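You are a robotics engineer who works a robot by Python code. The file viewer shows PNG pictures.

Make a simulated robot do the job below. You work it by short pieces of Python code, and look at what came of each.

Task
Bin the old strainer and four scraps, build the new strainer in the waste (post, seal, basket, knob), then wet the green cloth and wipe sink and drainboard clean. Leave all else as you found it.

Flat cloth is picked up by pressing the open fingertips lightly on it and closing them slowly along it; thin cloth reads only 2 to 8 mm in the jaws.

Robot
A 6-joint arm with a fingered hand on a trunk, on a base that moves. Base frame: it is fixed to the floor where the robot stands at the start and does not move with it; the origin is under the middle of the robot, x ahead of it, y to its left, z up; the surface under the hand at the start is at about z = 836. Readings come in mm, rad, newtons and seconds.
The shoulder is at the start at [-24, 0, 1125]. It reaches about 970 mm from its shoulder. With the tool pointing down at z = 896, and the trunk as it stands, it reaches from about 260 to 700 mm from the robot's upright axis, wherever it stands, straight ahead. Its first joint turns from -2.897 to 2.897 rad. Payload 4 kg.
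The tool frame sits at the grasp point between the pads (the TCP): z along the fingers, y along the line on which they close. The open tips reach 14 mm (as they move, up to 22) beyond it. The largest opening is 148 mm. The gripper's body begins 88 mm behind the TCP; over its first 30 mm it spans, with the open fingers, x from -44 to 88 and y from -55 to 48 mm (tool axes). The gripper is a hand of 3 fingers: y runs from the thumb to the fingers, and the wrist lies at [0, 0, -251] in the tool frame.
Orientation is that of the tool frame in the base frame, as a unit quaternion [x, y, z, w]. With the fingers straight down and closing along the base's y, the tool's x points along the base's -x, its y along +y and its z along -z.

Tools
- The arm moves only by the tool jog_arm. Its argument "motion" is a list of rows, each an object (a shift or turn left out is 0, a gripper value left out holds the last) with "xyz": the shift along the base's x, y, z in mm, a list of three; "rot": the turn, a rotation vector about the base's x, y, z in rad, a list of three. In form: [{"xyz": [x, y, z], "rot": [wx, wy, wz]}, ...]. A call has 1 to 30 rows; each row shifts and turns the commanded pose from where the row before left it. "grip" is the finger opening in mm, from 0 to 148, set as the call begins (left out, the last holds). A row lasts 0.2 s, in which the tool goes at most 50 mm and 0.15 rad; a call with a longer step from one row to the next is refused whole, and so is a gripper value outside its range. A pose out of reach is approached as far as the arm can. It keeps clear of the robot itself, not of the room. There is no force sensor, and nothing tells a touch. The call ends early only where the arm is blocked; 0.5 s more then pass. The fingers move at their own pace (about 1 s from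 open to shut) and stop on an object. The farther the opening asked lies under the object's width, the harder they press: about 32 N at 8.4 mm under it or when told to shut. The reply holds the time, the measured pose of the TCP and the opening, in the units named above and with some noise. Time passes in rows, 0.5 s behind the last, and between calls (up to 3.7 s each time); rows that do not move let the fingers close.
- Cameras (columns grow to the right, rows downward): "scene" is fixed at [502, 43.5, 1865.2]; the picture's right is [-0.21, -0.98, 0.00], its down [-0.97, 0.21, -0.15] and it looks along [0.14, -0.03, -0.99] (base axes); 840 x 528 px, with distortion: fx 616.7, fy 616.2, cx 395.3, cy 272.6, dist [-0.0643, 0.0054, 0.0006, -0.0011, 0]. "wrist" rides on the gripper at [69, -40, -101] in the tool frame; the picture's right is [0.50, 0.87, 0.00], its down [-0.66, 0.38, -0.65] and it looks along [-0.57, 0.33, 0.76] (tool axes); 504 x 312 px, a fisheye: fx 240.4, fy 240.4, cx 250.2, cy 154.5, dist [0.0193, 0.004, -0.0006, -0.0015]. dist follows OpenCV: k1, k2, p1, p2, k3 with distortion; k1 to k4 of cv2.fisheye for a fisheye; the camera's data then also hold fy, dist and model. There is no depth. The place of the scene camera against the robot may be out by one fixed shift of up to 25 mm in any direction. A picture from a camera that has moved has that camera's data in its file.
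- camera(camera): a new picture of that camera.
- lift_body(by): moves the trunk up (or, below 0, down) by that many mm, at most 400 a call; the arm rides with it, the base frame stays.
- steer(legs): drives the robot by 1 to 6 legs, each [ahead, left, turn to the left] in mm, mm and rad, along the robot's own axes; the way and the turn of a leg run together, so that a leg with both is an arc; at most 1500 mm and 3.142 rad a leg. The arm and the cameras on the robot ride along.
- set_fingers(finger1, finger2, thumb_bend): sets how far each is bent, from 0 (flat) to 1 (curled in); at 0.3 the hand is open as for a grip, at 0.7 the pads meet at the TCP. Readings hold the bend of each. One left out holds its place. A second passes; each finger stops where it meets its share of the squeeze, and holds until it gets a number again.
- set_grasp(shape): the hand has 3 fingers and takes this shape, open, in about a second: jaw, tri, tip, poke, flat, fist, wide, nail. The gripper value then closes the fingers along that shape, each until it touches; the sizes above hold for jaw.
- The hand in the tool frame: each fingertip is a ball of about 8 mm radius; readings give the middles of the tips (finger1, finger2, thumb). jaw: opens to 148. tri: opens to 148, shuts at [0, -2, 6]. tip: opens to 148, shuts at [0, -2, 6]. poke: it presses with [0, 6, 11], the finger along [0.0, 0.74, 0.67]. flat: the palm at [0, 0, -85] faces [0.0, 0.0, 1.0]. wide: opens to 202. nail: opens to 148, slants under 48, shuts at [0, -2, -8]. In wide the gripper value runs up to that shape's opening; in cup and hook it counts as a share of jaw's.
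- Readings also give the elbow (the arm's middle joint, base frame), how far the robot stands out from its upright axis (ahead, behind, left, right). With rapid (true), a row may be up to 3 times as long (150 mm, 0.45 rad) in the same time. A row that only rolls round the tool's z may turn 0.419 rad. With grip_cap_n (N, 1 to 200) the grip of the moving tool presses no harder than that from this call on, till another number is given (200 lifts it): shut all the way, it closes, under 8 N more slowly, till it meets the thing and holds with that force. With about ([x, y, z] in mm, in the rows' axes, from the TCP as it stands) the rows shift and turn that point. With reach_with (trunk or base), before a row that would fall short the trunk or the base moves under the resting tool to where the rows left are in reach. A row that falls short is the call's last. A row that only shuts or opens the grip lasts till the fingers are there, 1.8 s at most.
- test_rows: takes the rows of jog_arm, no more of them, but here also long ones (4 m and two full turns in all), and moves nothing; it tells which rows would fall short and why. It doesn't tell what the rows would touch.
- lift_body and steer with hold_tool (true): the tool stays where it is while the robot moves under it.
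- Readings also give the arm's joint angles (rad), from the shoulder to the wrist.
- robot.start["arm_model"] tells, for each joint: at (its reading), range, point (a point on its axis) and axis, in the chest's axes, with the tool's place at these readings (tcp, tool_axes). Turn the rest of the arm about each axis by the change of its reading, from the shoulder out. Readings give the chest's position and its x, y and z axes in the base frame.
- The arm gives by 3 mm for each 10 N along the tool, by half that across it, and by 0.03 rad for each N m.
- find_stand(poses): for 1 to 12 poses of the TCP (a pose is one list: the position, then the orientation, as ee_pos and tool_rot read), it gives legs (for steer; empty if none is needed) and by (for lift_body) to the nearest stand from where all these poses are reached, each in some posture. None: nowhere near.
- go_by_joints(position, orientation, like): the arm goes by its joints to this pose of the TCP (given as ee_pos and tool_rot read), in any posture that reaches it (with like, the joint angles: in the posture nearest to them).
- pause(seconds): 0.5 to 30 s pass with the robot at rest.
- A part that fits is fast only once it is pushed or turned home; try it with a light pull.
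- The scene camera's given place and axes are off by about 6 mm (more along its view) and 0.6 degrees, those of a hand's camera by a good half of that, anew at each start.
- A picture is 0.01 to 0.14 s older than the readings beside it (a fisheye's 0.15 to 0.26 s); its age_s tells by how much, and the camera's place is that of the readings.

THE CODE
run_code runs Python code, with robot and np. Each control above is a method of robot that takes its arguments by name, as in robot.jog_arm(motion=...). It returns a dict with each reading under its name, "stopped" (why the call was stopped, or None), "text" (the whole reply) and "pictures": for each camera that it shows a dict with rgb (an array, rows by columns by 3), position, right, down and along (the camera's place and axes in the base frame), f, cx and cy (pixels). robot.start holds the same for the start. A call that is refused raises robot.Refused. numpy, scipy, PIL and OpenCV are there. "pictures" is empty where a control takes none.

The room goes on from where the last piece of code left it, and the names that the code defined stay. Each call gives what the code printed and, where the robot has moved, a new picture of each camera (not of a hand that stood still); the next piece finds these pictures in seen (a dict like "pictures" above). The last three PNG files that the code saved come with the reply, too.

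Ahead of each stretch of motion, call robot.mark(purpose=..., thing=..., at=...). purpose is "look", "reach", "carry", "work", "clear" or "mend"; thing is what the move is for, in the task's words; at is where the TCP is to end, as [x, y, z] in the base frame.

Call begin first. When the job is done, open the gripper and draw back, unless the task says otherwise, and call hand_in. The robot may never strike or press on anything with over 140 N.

Request:
begin()

```text
The code runs in /workdir/runs/start0.
clock: 0.0
ee_pos: [350.1, -235.1, 989.7]
tool_rot: [0.0, 1.0, 0.0, 0.001]
opening: 147.8
shape: jaw
bend: [0.3, 0.3, 0.3]
fingertips: [[71.0, 40.8, 5.7], [-71.1, 40.5, 6.3], [0.0, -82.0, 6.3]]
joint angles: [0.585, 0.264, 0.0, 1.986, 0.103, 0.784, -2.225]
elbow: [131.3, -74.9, 1458.6]
trunk travel left (down, up): [-275.0, 42.0]
robot x, y, heading: [-0.5, 1.5, 0.003]
stands out: [433.0, 278.0, 365.0, 327.0]
chest position: [-54.8, 0.3, 1129.3]
chest axes: [[0.9912, 0.0, -0.1322], [0.0, 1.0, 0.0], [0.1322, 0.0, 0.9912]]
at 0 s; pictures: scene, wrist
```

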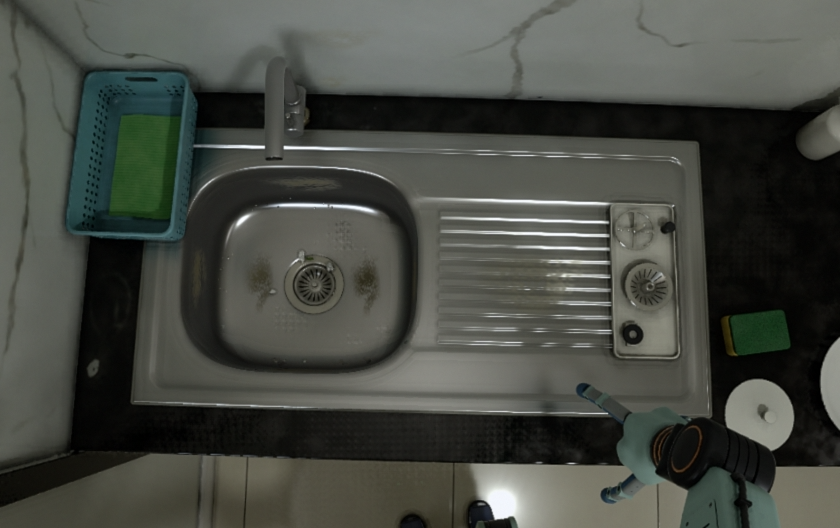

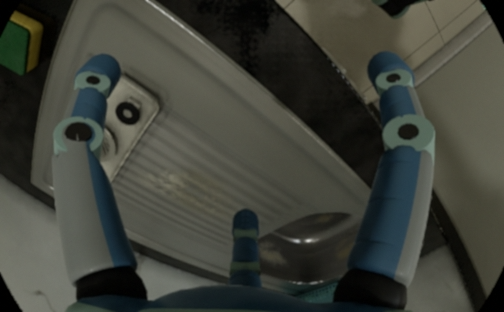

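```python
from PIL import Image
import cv2, json
s=robot.start
for k,v in s.items():
    if k not in('pictures',): print(k, v)
for c,p in s['pictures'].items():
    print(c,{k:(v if k!='rgb' else v.shape) for k,v in p.items()})
def crop(p,box,sc,name,gain=1.0):
    im=Image.fromarray(p['rgb'] if isinstance(p,dict) else p).crop(box)
    im=im.resize((int(im.width*sc),int(im.height*sc)),Image.BICUBIC)
    if gain!=1.0:
        a=np.asarray(im).astype(float)/255
        im=Image.fromarray((np.clip(a**(1/gain),0,1)*255).astype(np.uint8))
    im.save(name)
P=s['pictures']['scene']
crop(P,(170,150,430,390),4,'a.png',1.3)
crop(P,(590,180,720,380),5,'b.png',1.3)
crop(P,(50,30,330,260),4,'c.png',1.3)
```

```text
stopped None
text clock: 0.0
ee_pos: [350.1, -235.1, 989.7]
tool_rot: [0.0, 1.0, 0.0, 0.001]
opening: 147.8
shape: jaw
bend: [0.3, 0.3, 0.3]
fingertips: [[71.0, 40.8, 5.7], [-71.1, 40.5, 6.3], [0.0, -82.0, 6.3]]
joint angles: [0.585, 0.264, 0.0, 1.986, 0.103, 0.784, -2.225]
elbow: [131.3, -74.9, 1458.6]
trunk travel left (down, up): [-275.0, 42.0]
robot x, y, heading: [-0.5, 1.5, 0.003]
stands out: [433.0, 278.0, 365.0, 327.0]
chest position: [-54.8, 0.3, 1129.3]
chest axes: [[0.9912, 0.0, -0.1322], [0.0, 1.0, 0.0], [0.1322, 0.0, 0.9912]]
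clock 0.0
ee_pos [350.1, -235.1, 989.7]
tool_rot [0.0, 1.0, 0.0, 0.001]
opening 147.8
shape jaw
bend [0.3, 0.3, 0.3]
fingertips [[71.0, 40.8, 5.7], [-71.1, 40.5, 6.3], [0.0, -82.0, 6.3]]
joint angles [0.585, 0.264, 0.0, 1.986, 0.103, 0.784, -2.225]
elbow [131.3, -74.9, 1458.6]
trunk travel left (down, up) [-275.0, 42.0]
robot x, y, heading [-0.5, 1.5, 0.003]
stands out [433.0, 278.0, 365.0, 327.0]
chest position [-54.8, 0.3, 1129.3]
chest axes [[0.9912, 0.0, -0.1322], [0.0, 1.0, 0.0], [0.1322, 0.0, 0.9912]]
arm_model {'at': [0.58469, 0.26337, 0.0, 1.98566, 0.10367, 0.78418, -2.22495], 'range': [[-2.86234, 2.86234], [-1.46608, 2.05949], [0.0, 0.0], [0.03491, 2.56563], [-2.86234, 2.86234], [-2.00713, 2.00713], [-3.00197, 3.00197]], 'point': [[30.0, 0.0, -167.5], [30.0, 0.0, 0.0], [54.4, -16.1, 108.4], [141.9, -74.1, 351.6], [233.6, -134.8, 311.8], [386.2, -235.8, 164.4], [395.5, -235.8, 95.0]], 'axis': [[0.0, 0.0, -1.0], [0.5519, 0.8339, 0.0], [0.0, 0.0, 0.0], [0.5519, 0.8339, 0.0], [0.6493, -0.4298, -0.6274], [0.6031, 0.7936, 0.0806], [0.1326, -0.0001, -0.9912]], 'slides': [False, False, False, False, False, False, False], 'tcp': [419.5, -235.8, -84.1], 'tool_axes': [[-0.9912, 0.0001, -0.1326], [0.0001, 1.0, -0.0001], [0.1326, -0.0001, -0.9912]]}
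scene {'position': array([ 502. ,   43.5, 1865.2]), 'right': array([-0.2104, -0.9776,  0.    ]), 'down': array([-0.9669,  0.2081, -0.1479]), 'along': array([ 0.1446, -0.0311, -0.989 ]), 'f': 616.7, 'cx': 395.3, 'cy': 272.6, 'fy': 616.2, 'dist': array([-0.0643,  0.0054,  0.0006, -0.0011,  0.    ]), 'model': 'radial', 'age_s': 0.054, 'rgb': (528, 840, 3)}
wrist {'position': array([ 282.1, -275.5, 1091.3]), 'right': array([-0.4997,  0.8663,  0.0013]), 'down': array([0.656 , 0.3773, 0.6537]), 'along': array([ 0.5657,  0.3275, -0.7568]), 'f': 240.4, 'cx': 250.2, 'cy': 154.5, 'fy': 240.4, 'dist': array([ 0.0193,  0.004 , -0.0006, -0.0015]), 'model': 'fisheye', 'age_s': 0.226, 'rgb': (312, 504, 3)}
at 0 s; pictures: a.png, b.png, c.png
```

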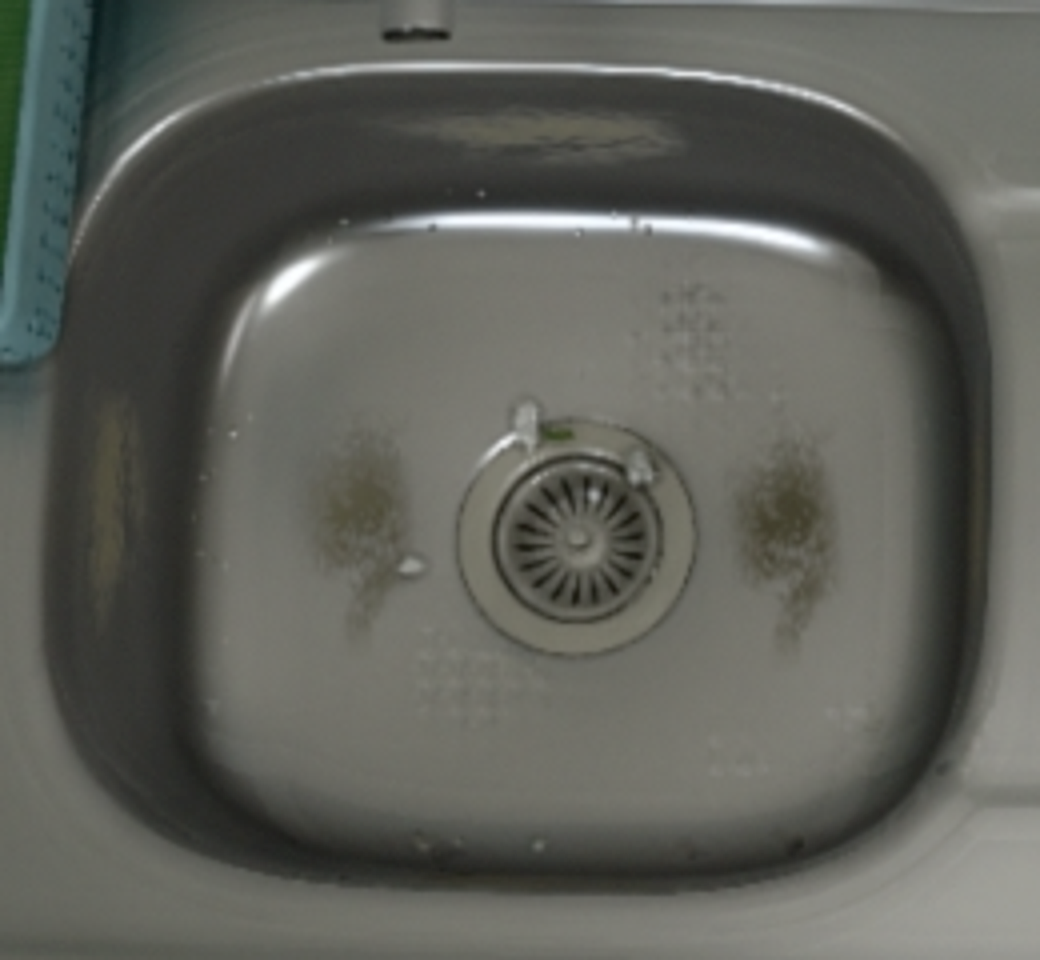

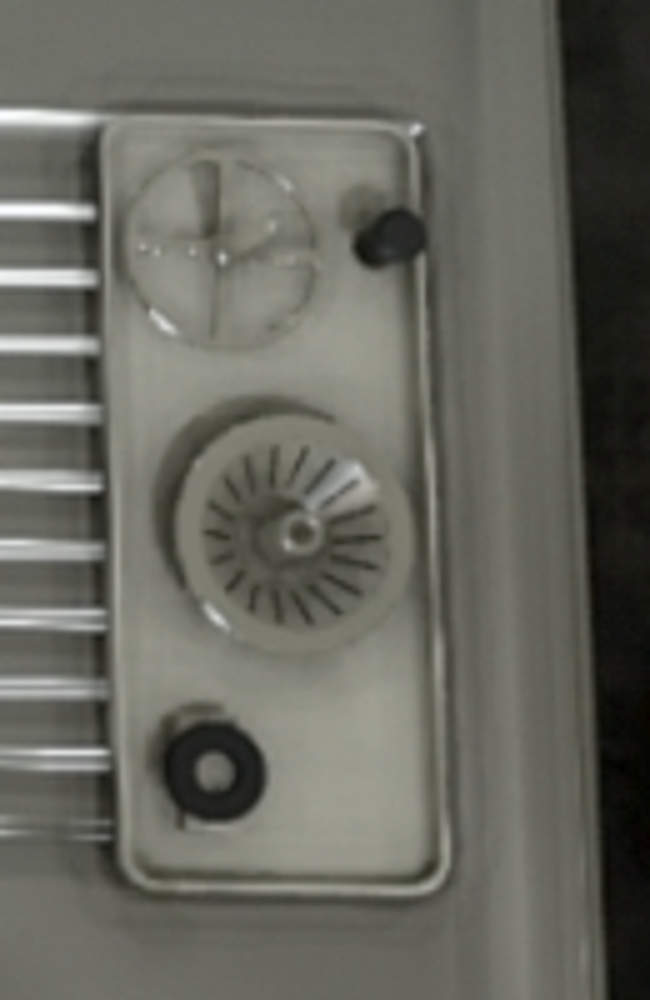

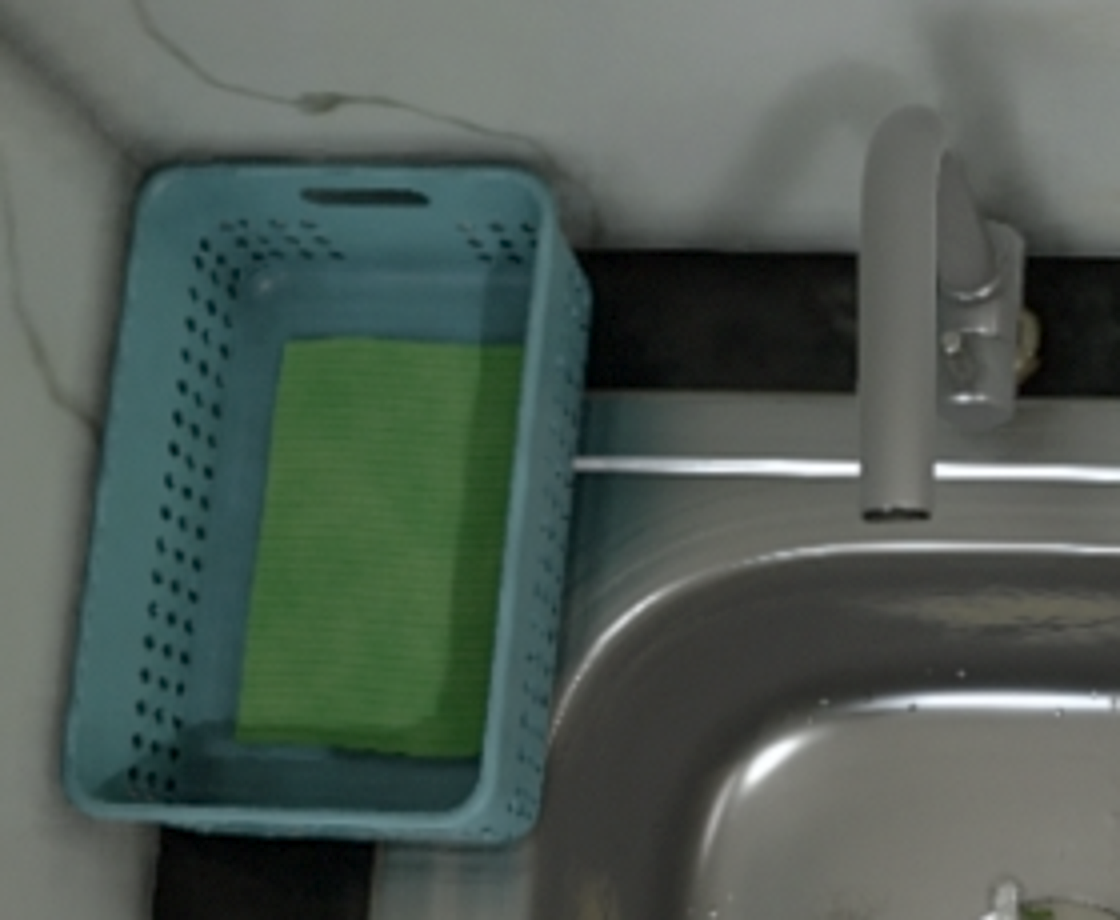

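```python
crop(P,(660,260,840,528),4,'a.png',1.4)
crop(P,(0,400,660,528),2,'b.png',1.6)
crop(s['pictures']['wrist'],(0,0,504,312),2.5,'c.png',1.5)
```

```text
at 0 s; pictures: a.png, b.png, c.png
```

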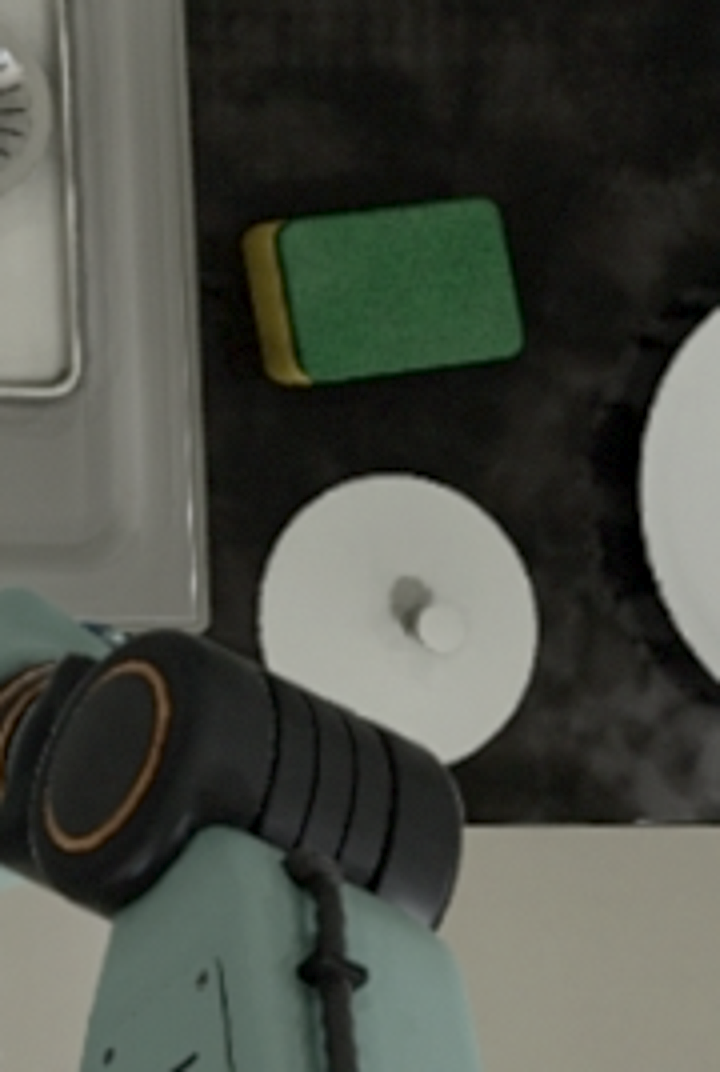

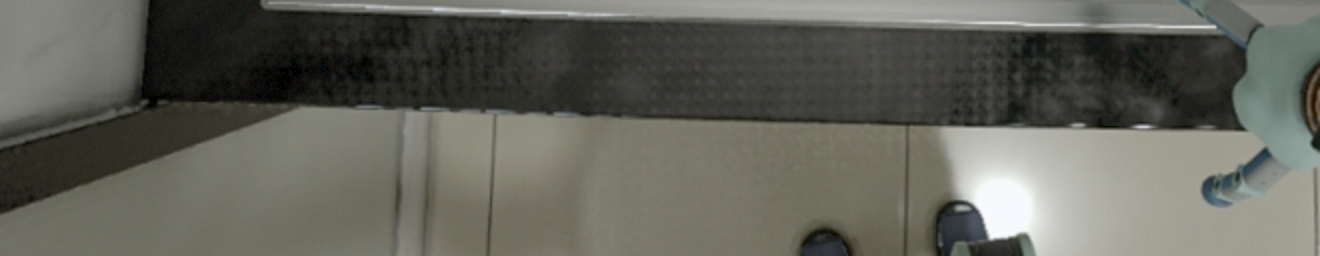

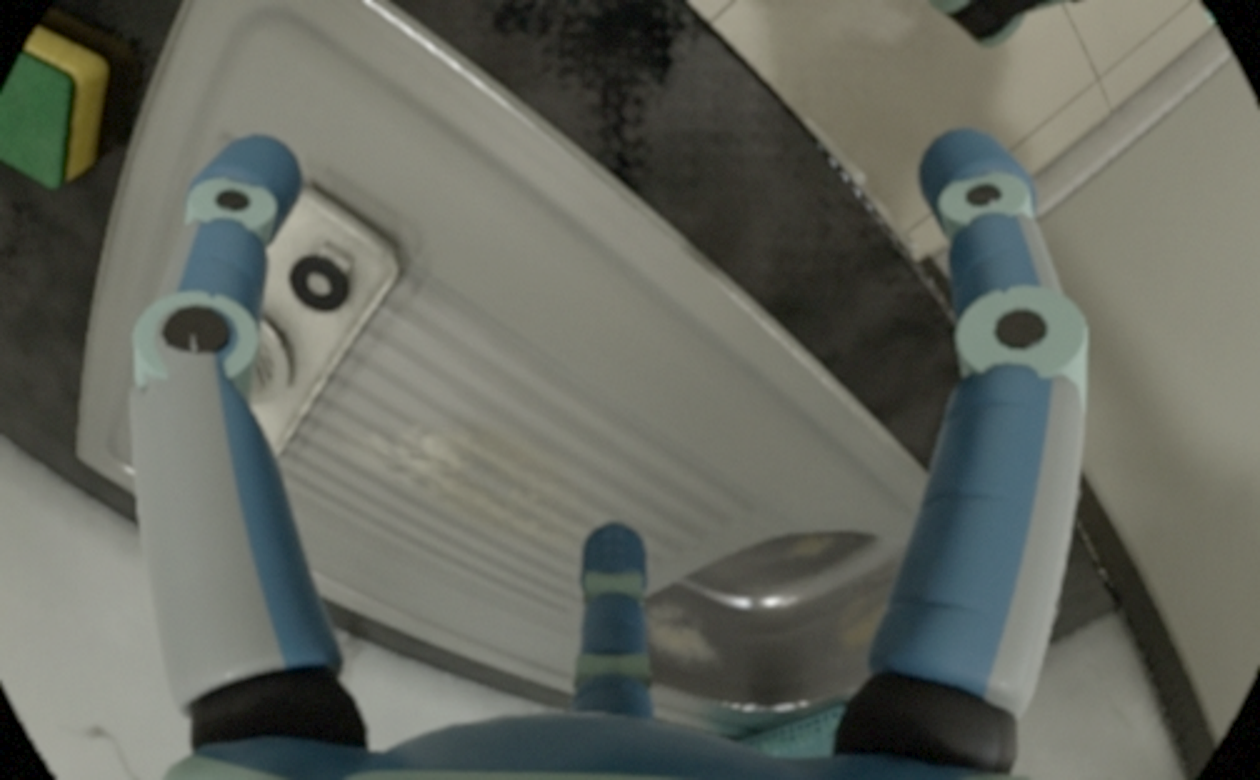

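```python
from scipy.spatial.transform import Rotation as Rot
np.set_printoptions(precision=1,suppress=True,linewidth=160)
def KD(c):
    return np.array([[c['f'],0,c['cx']],[0,c.get('fy',c['f']),c['cy']],[0,0,1.]]),np.array(c['dist'],float)
def Rc(c): 
    R=np.array([c['right'],c['down'],c['along']],float).T
    U,_,Vt=np.linalg.svd(R); return U@Vt
def ray(c,u,v):
    K,D=KD(c); p=np.array([[[u,v]]],float)
    if c['model']=='fisheye':
        x=(u-c['cx'])/c['f']; y=(v-c['cy'])/c['fy']; td=np.hypot(x,y); t=td
        for _ in range(20):
            t=td/(1+D[0]*t**2+D[1]*t**4+D[2]*t**6+D[3]*t**8)
        d=np.array([np.sin(t)*x/max(td,1e-9),np.sin(t)*y/max(td,1e-9),np.cos(t)])
    else:
        q=cv2.undistortPointsIter(p,K,D,None,None,(3,50,1e-9))[0,0] if hasattr(cv2,'undistortPointsIter') else cv2.undistortPoints(p,K,D)[0,0]
        d=np.array([q[0],q[1],1.])
    d=Rc(c)@d; return d/np.linalg.norm(d)
def atz(c,u,v,z):
    d=ray(c,u,v); o=np.array(c['position'],float); return o+d*(z-o[2])/d[2]
def proj(c,X):
    X=np.asarray(X,float); q=(X-np.array(c['position']))@Rc(c); K,D=KD(c)
    if c['model']=='fisheye':
        r=np.hypot(q[...,0],q[...,1]); t=np.arctan2(r,q[...,2])
        td=t*(1+D[0]*t**2+D[1]*t**4+D[2]*t**6+D[3]*t**8)
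        td=np.where(t>1.5,10,td)
        x=td*q[...,0]/np.maximum(r,1e-9); y=td*q[...,1]/np.maximum(r,1e-9)
    else:
        a=q[...,0]/q[...,2]; b=q[...,1]/q[...,2]; r2=a*a+b*b
        k=1+D[0]*r2+D[1]*r2**2+D[4]*r2**3
        x=a*k+2*D[2]*a*b+D[3]*(r2+2*a*a); y=b*k+D[2]*(r2+2*b*b)+2*D[3]*a*b
    return np.stack([K[0,0]*x+K[0,2],K[1,1]*y+K[1,2]],-1)
def tri(obs):
    A=np.zeros((3,3));b=np.zeros(3)
    for c,u,v in obs:
        d=ray(c,u,v);M=np.eye(3)-np.outer(d,d);A+=M;b+=M@np.array(c['position'])
    X=np.linalg.solve(A,b)
    return X,[np.round(proj(c,X)-[u,v],1) for c,u,v in obs]
S0=P; W0=s['pictures']['wrist']
for n,(u,v,z) in dict(sinkFL=(132,403,836),sinkFR=(712,417,836),sinkBR=(699,141,836),sinkBL=(196,128,836),cntFL=(72,451,834),cntF=(650,464,834),cntF2=(830,466,834),wallB=(200,93,834),wallB2=(780,110,834),lid=(760,414,840),white=(821,380,850),sponge=(758,332,860),drain=(314,284,680),trayc=(645,281,836),bottle=(820,140,836)).items():
    print(n,atz(S0,u,v,z))
# seal seen by both
print(tri([(S0,590+214/5-.5,180+772/5-.5),(W0,320/2.5-.5,282/2.5-.5)]))
print(tri([(S0,660+283/4-.5,260+228/4-.5),(W0,57/2.5-.5,185/2.5-.5)]))
```

```text
sinkFL [530.6 483.5 836. ]
sinkFR [ 303.7 -453.7  836. ]
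sinkBR [ 770.6 -567.7  836. ]
sinkBL [979.4 300.8 836. ]
cntFL [473.4 596.6 834. ]
cntF [ 253.5 -331.6  834. ]
cntF2 [ 177.9 -634.6  834. ]
wallB [1044.3  284.1  834. ]
wallB2 [ 798.5 -737.5  834. ]
lid [ 290.4 -534.2  840. ]
white [ 321.8 -649.5  850. ]
sponge [ 424.2 -557.9  860. ]
drain [686.6 165.1 680. ]
trayc [ 548.9 -401.9  836. ]
bottle [ 728.5 -792.9  836. ]
(array([ 467.2, -339.6,  866.5]), [array([-2.9,  1. ]), array([-4. , -0.2])])
(array([ 463.9, -496.9,  881.8]), [array([-5.7, -0.9]), array([-5.6, -2.5])])
at 0 s; pictures: none, as the robot has not moved
```

```python
R0=np.diag([-1.,1,-1])
def Rz(a): return Rot.from_rotvec([0,0,np.radians(a)]).as_matrix()
def Ry(yaw): return Rz(yaw)@R0
last={'r':s}
cmd={'p':np.array([350.,-235,990]),'R':R0.copy()}
def meas(r=None):
    r=r or last['r']; return np.array(r['ee_pos'],float),Rot.from_quat(r['tool_rot']).as_matrix()
def sync():
    cmd['p'],cmd['R']=meas()
def mkrows(wps,step=45,rstep=0.14,p=None,R=None):
    p=cmd['p'].copy() if p is None else p; R=cmd['R'].copy() if R is None else R; rows=[]
    for w in wps:
        q=np.array(w[0],float) if w[0] is not None else p; Q=w[1] if len(w)>1 and w[1] is not None else R
        st=w[2] if len(w)>2 else step
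        rv=Rot.from_matrix(Q@R.T).as_rotvec()
        n=int(max(1,np.ceil(np.linalg.norm(q-p)/st-1e-6),np.ceil(np.linalg.norm(rv)/rstep-1e-6)))
        rows+=[{'xyz':[float(x) for x in (q-p)/n],'rot':[float(x) for x in rv/n]} for _ in range(n)]
        p,R=q,Q
    return rows,p,R
def show(r):
    p,R=meas(r)
    print('t',r['clock'],'pos',p,'err',p-cmd['p'],'rerr',np.degrees(Rot.from_matrix(R@cmd['R'].T).as_rotvec()),'open',r['opening'],'stopped',r['stopped'],'\n   q',r['joint angles'],'base',r['robot x, y, heading'],'trunk',r['trunk travel left (down, up)'],'elbow',r['elbow'])
def go(wps,step=45,rstep=0.14,quiet=False,**kw):
    rows,p,R=mkrows(wps,step,rstep)
    for i in range(0,len(rows),30):
        r=robot.jog_arm(motion=rows[i:i+30],**kw); last['r']=r
        if r['stopped']: 
            print('STOPPED',r['text']); sync(); return r
    cmd['p'],cmd['R']=p,R
    if not quiet: show(r)
    return r
def test(wps,step=45,rstep=0.14):
    rows,p,R=mkrows(wps,step,rstep); r=robot.test_rows(motion=rows[:30]); print(r['text']); return r
def cam(n): return robot.camera(camera=n)['pictures'][n]
test([([450,-260,1080],Ry(-130))])
robot.mark(purpose='look',thing='bin',at=[450,-260,1080])
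r=go([([450,-260,1080],Ry(-130))])
print(r['text']); print(r['pictures'].keys())
```

```text
every row is in reach
fingertips at the last pose, as now bent (base frame): [[528.0, -233.0, 1075.0], [436.0, -342.0, 1075.0], [388.0, -209.0, 1075.0]]
t 3.9 pos [ 451.2 -260.5 1081.1] err [ 1.2 -0.5  1.1] rerr [-0.2  0.4 -0.3] open 147.8 stopped None 
   q [0.529, 0.379, 0.0, 1.494, 0.068, 1.157, 0.15] base [-0.5, 1.5, 0.003] trunk [-275.0, 42.0] elbow [168.9, -89.2, 1434.7]
clock: 3.9
ee_pos: [451.2, -260.5, 1081.1]
tool_rot: [0.907, 0.42, -0.004, 0.0]
opening: 147.8
shape: jaw
bend: [0.3, 0.3, 0.3]
fingertips: [[71.0, 40.8, 5.7], [-71.1, 40.5, 6.3], [0.0, -82.0, 6.3]]
joint angles: [0.529, 0.379, 0.0, 1.494, 0.068, 1.157, 0.15]
elbow: [168.9, -89.2, 1434.7]
joints allow a turn about the tool's z of: [2.793, -3.142]
trunk travel left (down, up): [-275.0, 42.0]
robot x, y, heading: [-0.5, 1.5, 0.003]
stands out: [539.0, 278.0, 365.0, 351.0]
chest position: [-54.7, 0.3, 1129.3]
chest axes: [[0.9912, 0.0, -0.1322], [0.0, 1.0, 0.0], [0.1322, 0.0, 0.9912]]
dict_keys([])
at 4 s; pictures: scene, wrist
```

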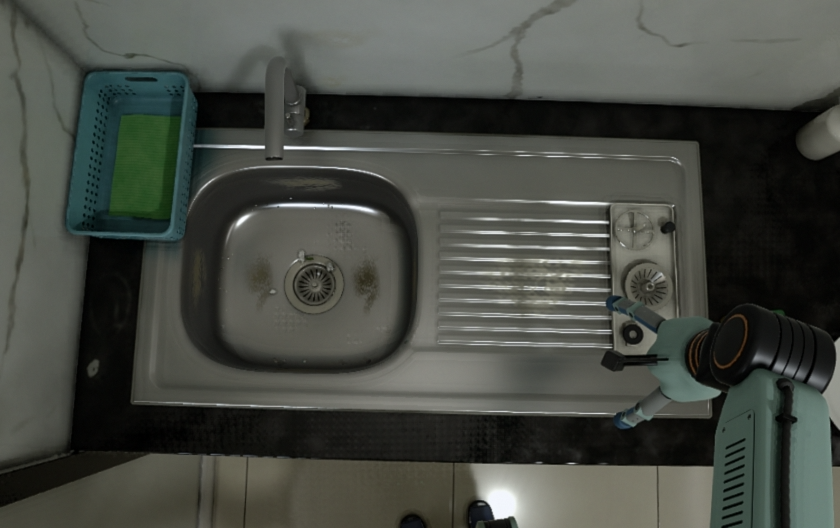

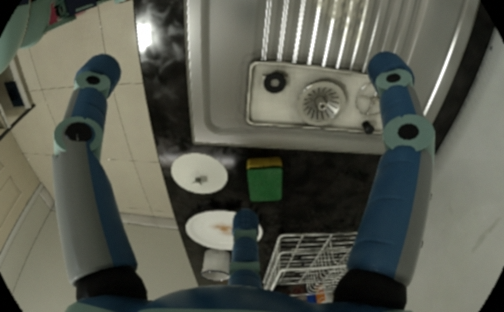

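```python
W1=seen['wrist']; S1=seen['scene']
def stack(n,k=6):
    cs=[cam(n) for _ in range(k)]; c=dict(cs[0]); c['rgb']=np.clip(np.mean([x['rgb'].astype(float) for x in cs],0)+.5,0,255).astype(np.uint8)
    for key in('position','right','down','along'): c[key]=np.mean([x[key] for x in cs],0)
    return c
W1=stack('wrist'); S1=stack('scene')
crop(W1,(0,0,504,312),3,'a.png',1.2)
crop(W1,(235,45,400,150),8,'b.png',1.1)
crop(W1,(0,0,170,312),4,'c.png',1.2)
```

```text
at 4 s; pictures: a.png, b.png, c.png
```

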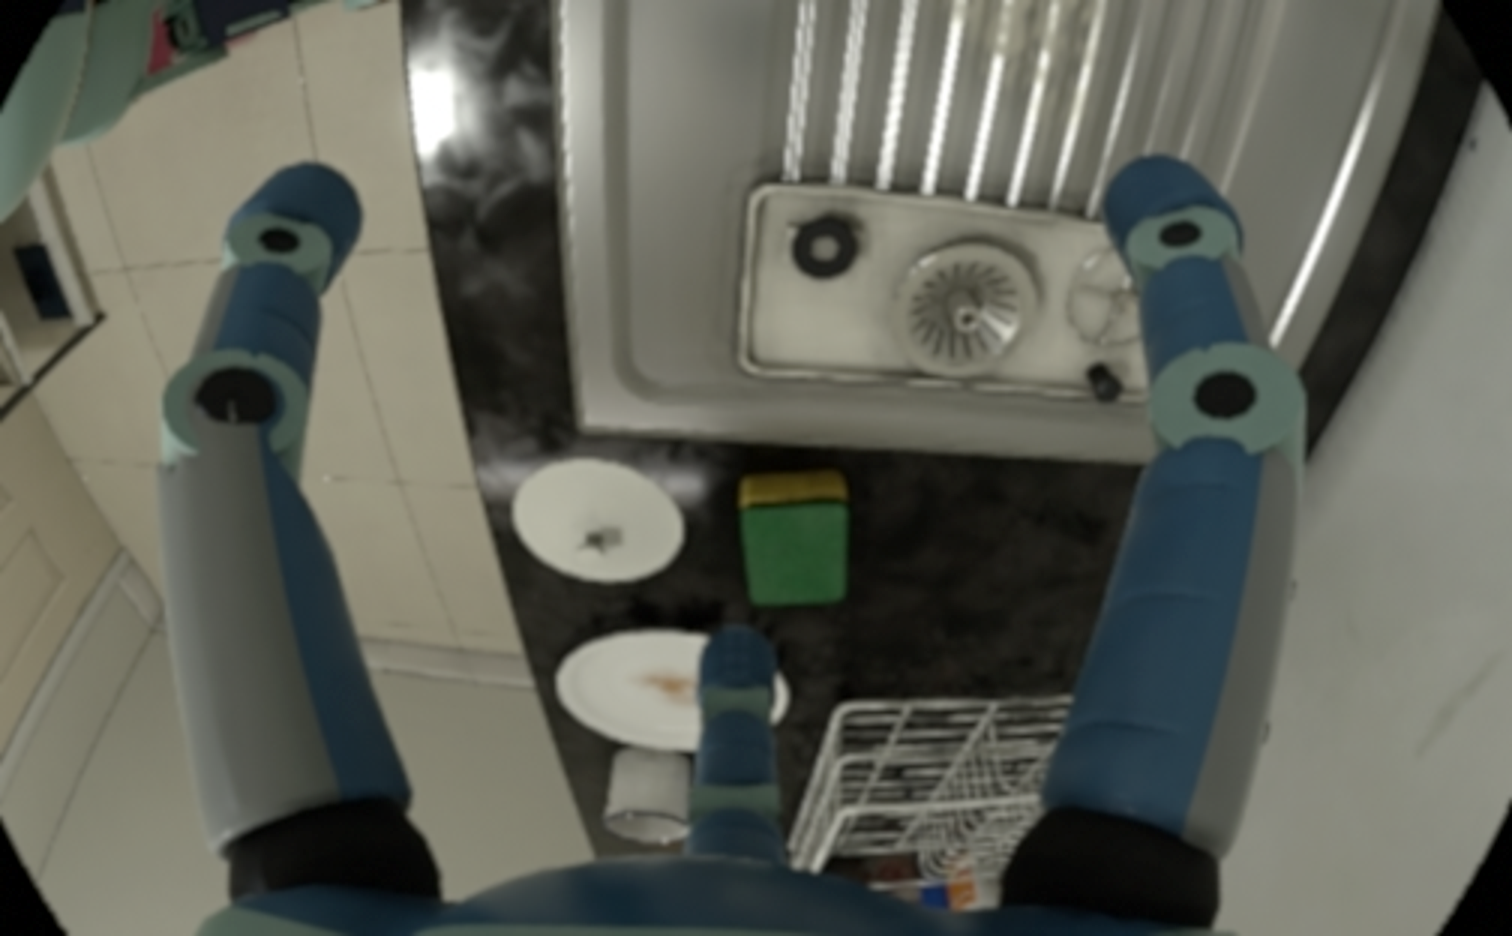

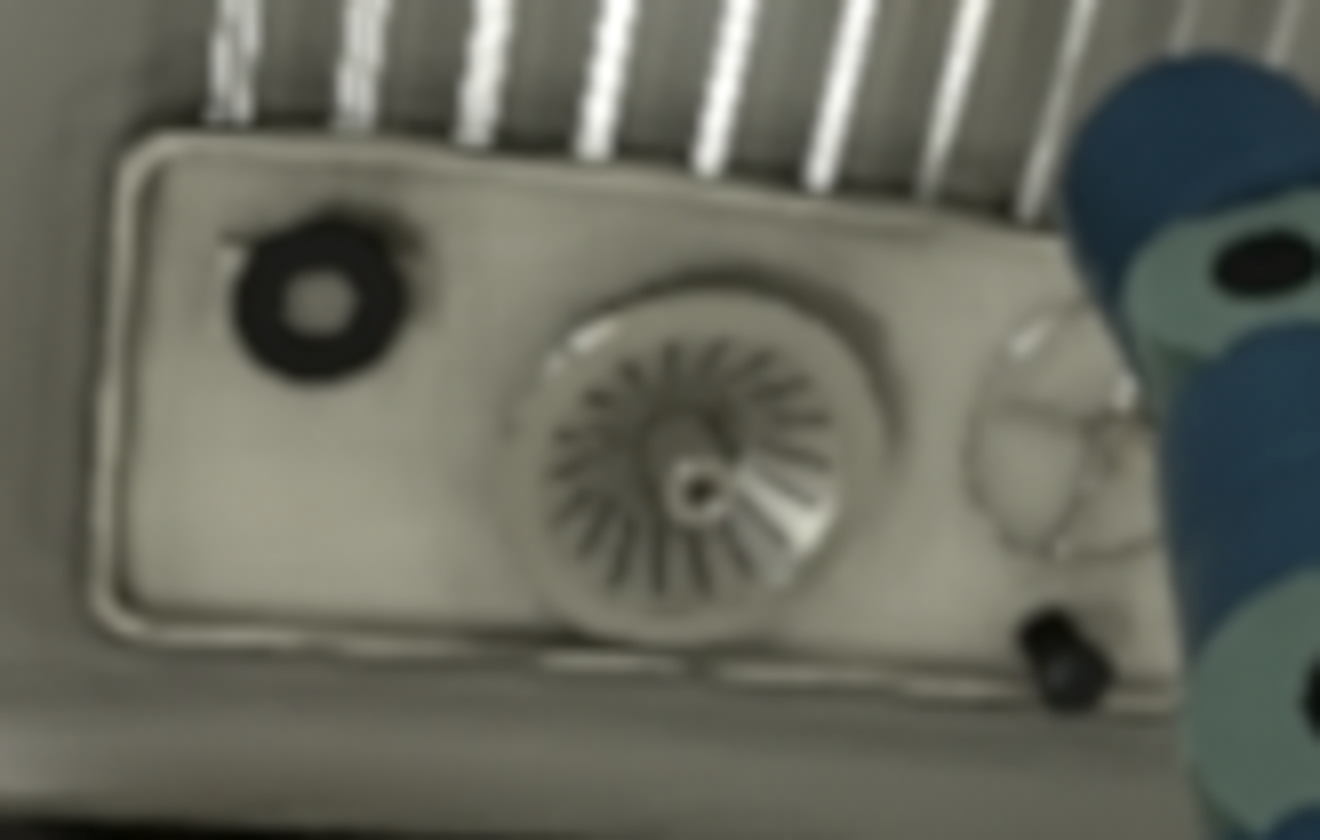

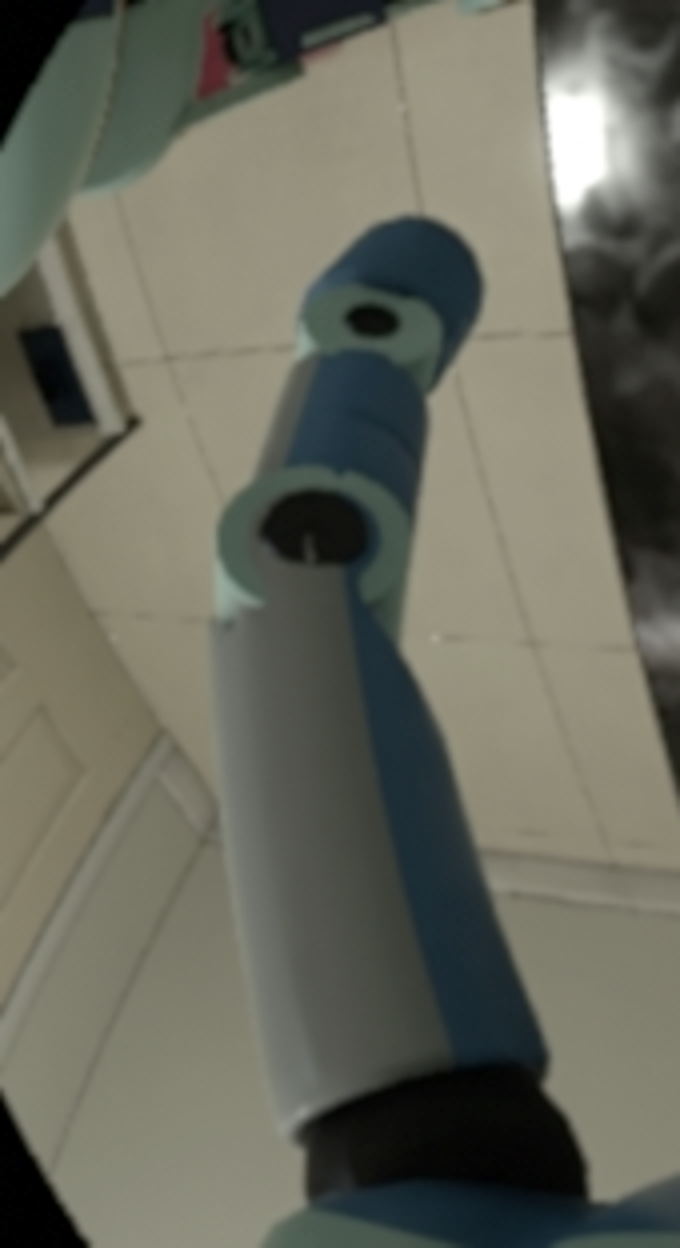

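```python
TH=np.radians(-13.6); U=np.array([np.cos(TH),np.sin(TH),0]); V=np.array([-np.sin(TH),np.cos(TH),0]); Z=np.array([0,0,1.])
def C(u,v,z): return U*u+V*v+Z*z
def uv(p): p=np.asarray(p,float); return np.array([p@U,p@V,p[2]])
def ortho(c,u0,u1,v0,v1,z,res,grid=None,gain=1.0):
    us=np.arange(u1,u0,-res); vs=np.arange(v1,v0,-res)
    X=us[:,None,None]*U+vs[None,:,None]*V+Z*z
    px=proj(c,X).astype(np.float32)
    im=cv2.remap(c['rgb'],px[...,0],px[...,1],cv2.INTER_CUBIC)
    if gain!=1: im=((im/255.)**(1/gain)*255).astype(np.uint8)
    im=np.ascontiguousarray(im)
    if grid:
        for u in np.arange(np.ceil(u0/grid)*grid,u1,grid):
            y=int(round((u1-u)/res)); cv2.line(im,(0,y),(12,y),(255,255,0),1); cv2.putText(im,'%d'%u,(14,y+4),0,0.4,(255,255,0),1)
            for v in np.arange(np.ceil(v0/grid)*grid,v1,grid):
                x=int(round((v1-v)/res)); cv2.drawMarker(im,(x,y),(255,60,60),cv2.MARKER_CROSS,5,1)
        for v in np.arange(np.ceil(v0/grid)*grid,v1,grid):
            x=int(round((v1-v)/res)); cv2.putText(im,'%d'%v,(x-12,12),0,0.4,(255,255,0),1)
    return im
Image.fromarray(np.vstack([ortho(W0,-1500,1000,-2500,1200,0,4,500),ortho(W1,-1500,1000,-2500,1200,0,4,500)])).save('a.png')
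Image.fromarray(ortho(S1,280,1050,-650,750,836,1,100,1.3)).save('b.png')
crop(S1,(50,50,220,260),5,'c.png',1.3)
```

```text
at 4 s; pictures: a.png, b.png, c.png
```

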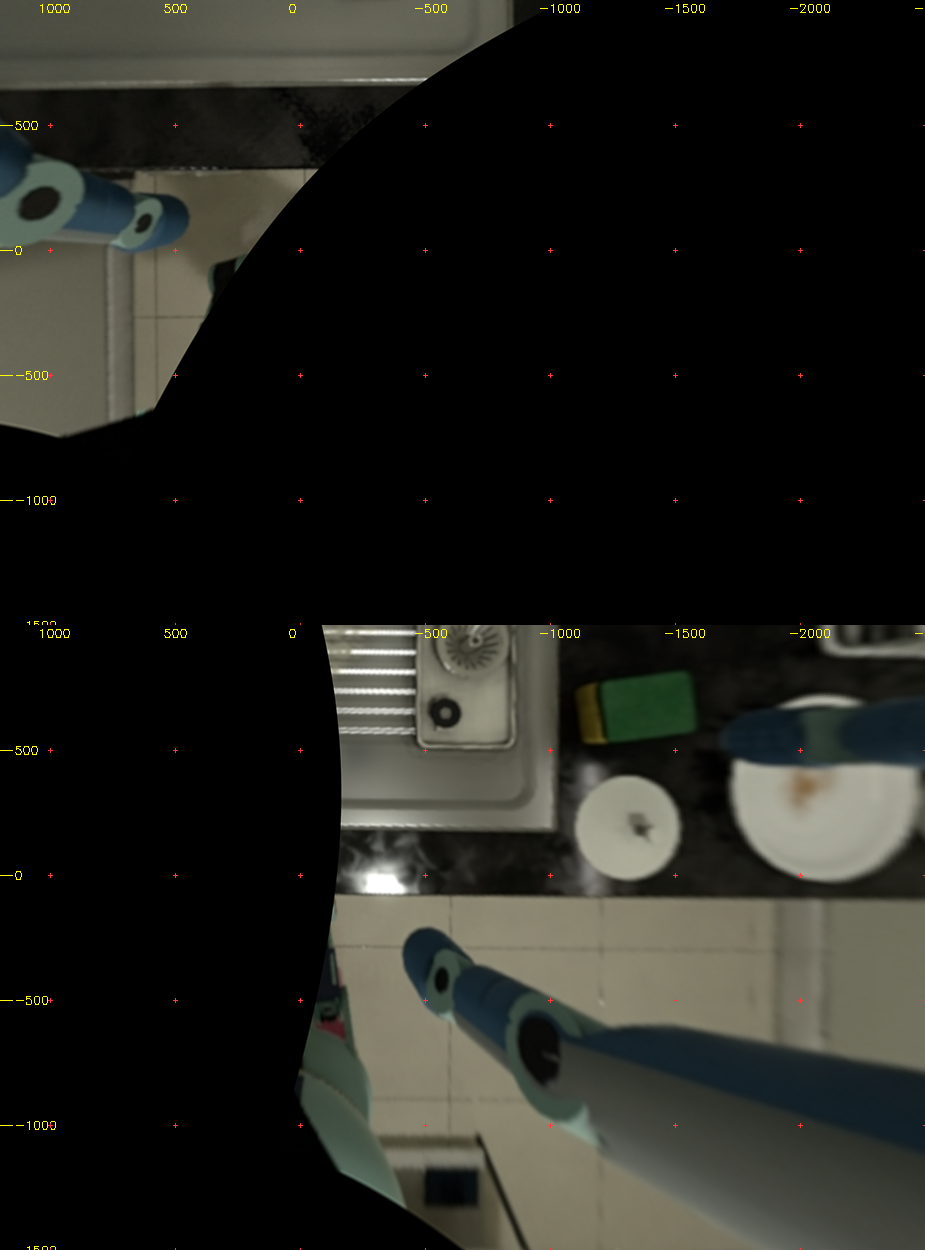

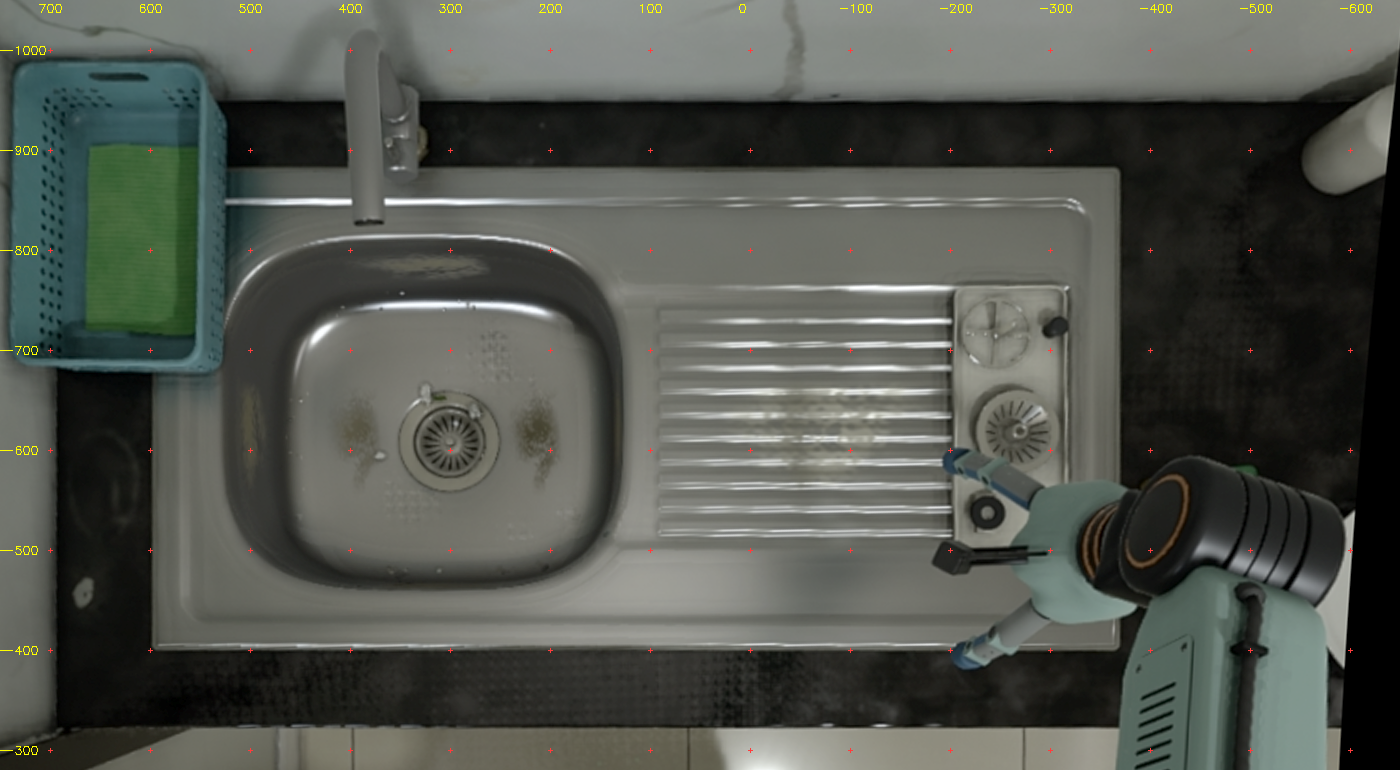

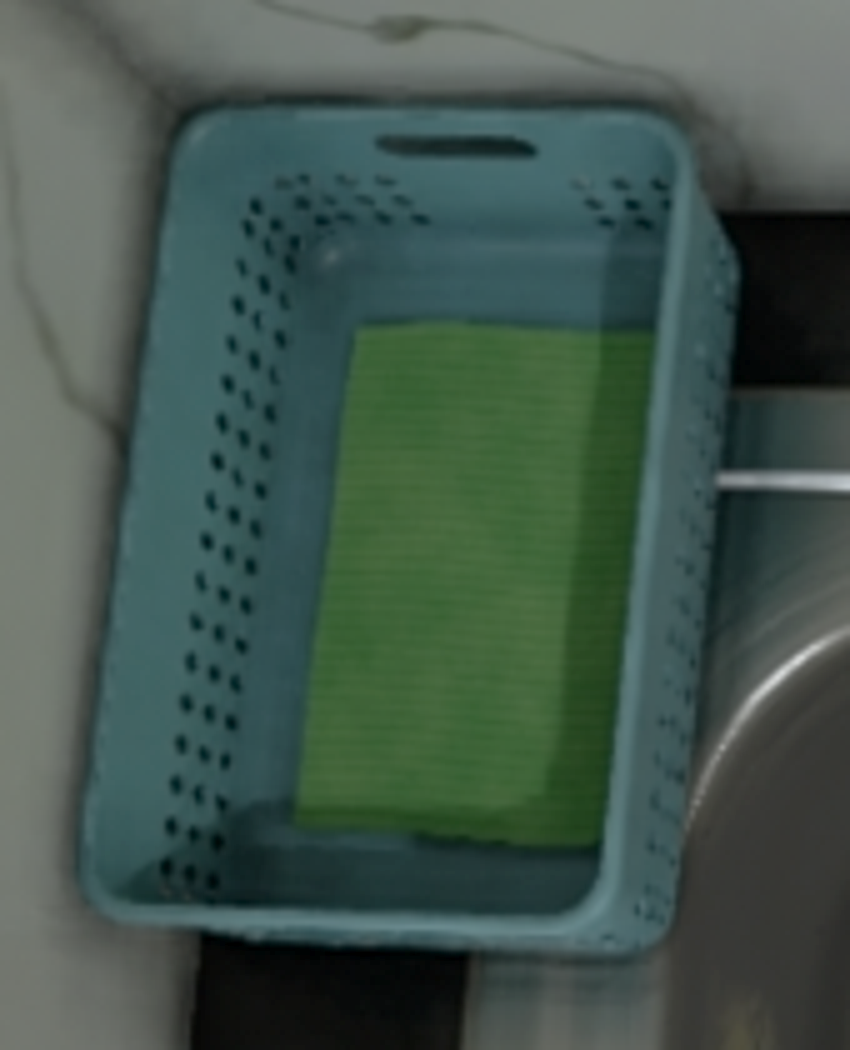

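```python
crop(S1,(0,0,840,528),1.8,'a.png',2.6)
crop(W1,(130,120,420,312),4.5,'b.png',2.2)
print('lid',tri([(S0,660+398/4-.5,260+620/4-.5),(W1,598/3-.5,520/3-.5)]))
print('seal',tri([(S0,590+214/5-.5,180+772/5-.5),(W1,235+320/8-.5,45+301/8-.5),(W0,320/2.5-.5,282/2.5-.5)]))
print('seal w',tri([(W1,235+320/8-.5,45+301/8-.5),(W0,320/2.5-.5,282/2.5-.5)]))
print('basket boss',tri([(S0,590+301/5-.5,180+534/5-.5),(W1,235+699/8-.5,45+490/8-.5)]))
print('knob',tri([(S0,590+399/5-.5,180+235/5-.5),(W1,235+1072/8-.5,45+672/8-.5)]))
print('sinkFR',tri([(S0,712,417),(W1,583/3-.5,428/3-.5)]))
```

```text
lid (array([ 275.1, -559.7,  785.5]), [array([-1.1,  2.5]), array([1.8, 0.9])])
seal (array([ 470.9, -337.3,  859. ]), [array([-6.5, -0.6]), array([-1. ,  6.3]), array([-0.4, -0.4])])
seal w (array([ 474.7, -334.6,  852.2]), [array([0.9, 2.4]), array([ 3. , -0.1])])
basket boss (array([ 543.6, -400.2,  835.5]), [array([-5. , -2.1]), array([-2.6,  4.4])])
knob (array([ 636.5, -461.5,  836.4]), [array([-5.3, -1.7]), array([-2.4,  4.1])])
sinkFR (array([ 287.9, -480. ,  771.9]), [array([-1.9,  2.6]), array([2.1, 1.5])])
at 4 s; pictures: a.png, b.png
```

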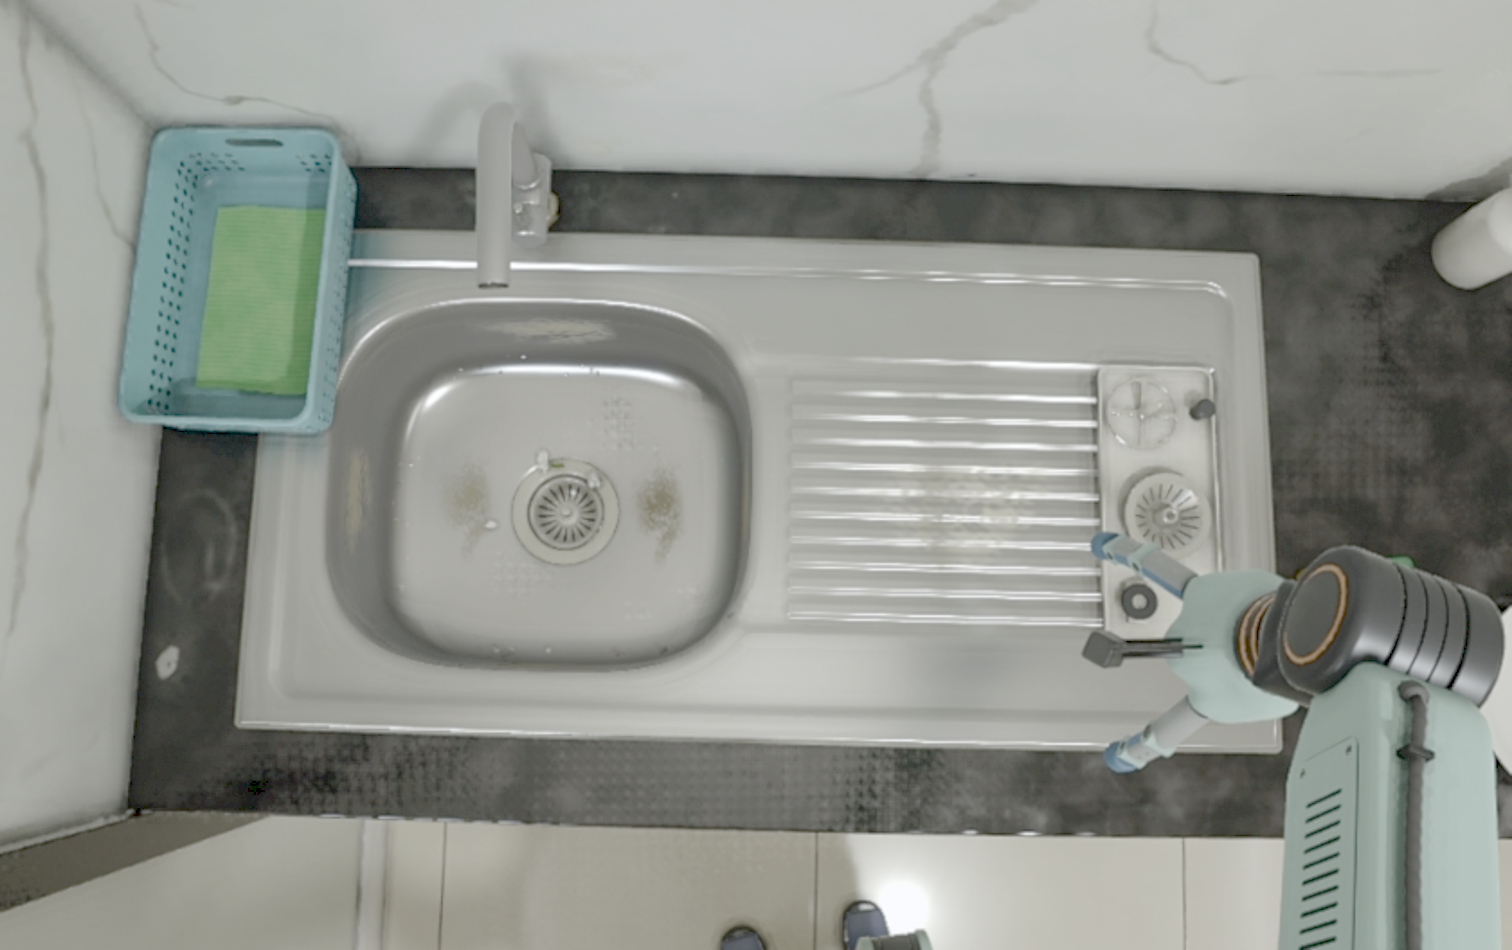

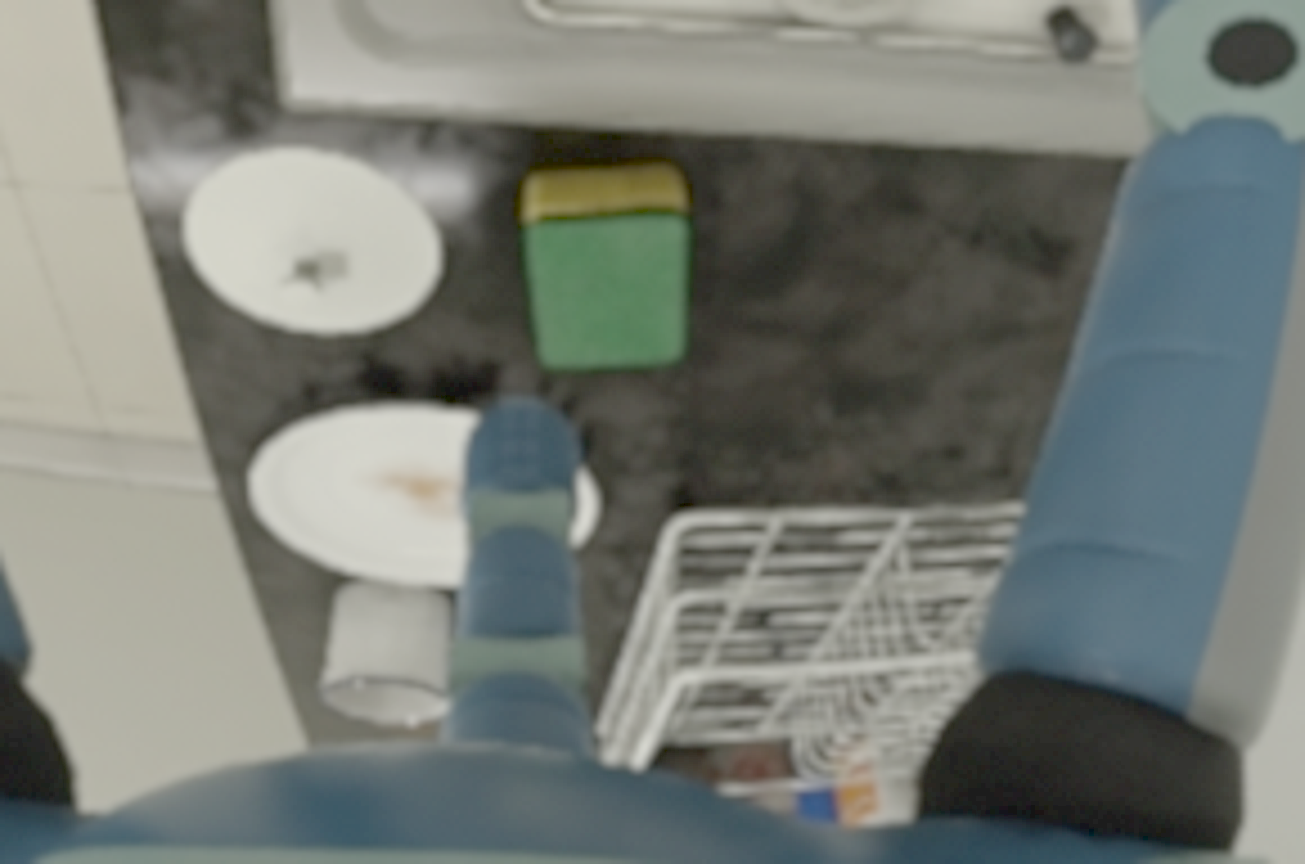

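```python
tgt=C(240,190,1000)
test([(tgt,Ry(-44))])
robot.mark(purpose='look',thing='bin',at=list(tgt))
r=go([(tgt,Ry(-44))])
W2=stack('wrist',4); S2=stack('scene',4)
crop(W2,(0,0,504,312),3,'a.png',1.4)
```

```text
every row is in reach
fingertips at the last pose, as now bent (base frame): [[257.0, 206.0, 994.0], [359.0, 107.0, 994.0], [222.0, 68.0, 994.0]]
t 6.7 pos [ 278.9  127.7 1001.9] err [ 1.  -0.5  1.9] rerr [-0.2 -0.2  0.1] open 147.8 stopped None 
   q [-0.428, -0.014, 0.0, 2.339, -0.094, 0.695, -0.309] base [-0.5, 1.5, 0.003] trunk [-275.0, 42.0] elbow [53.1, 14.2, 1492.1]
at 7 s; pictures: scene, wrist, a.png
```

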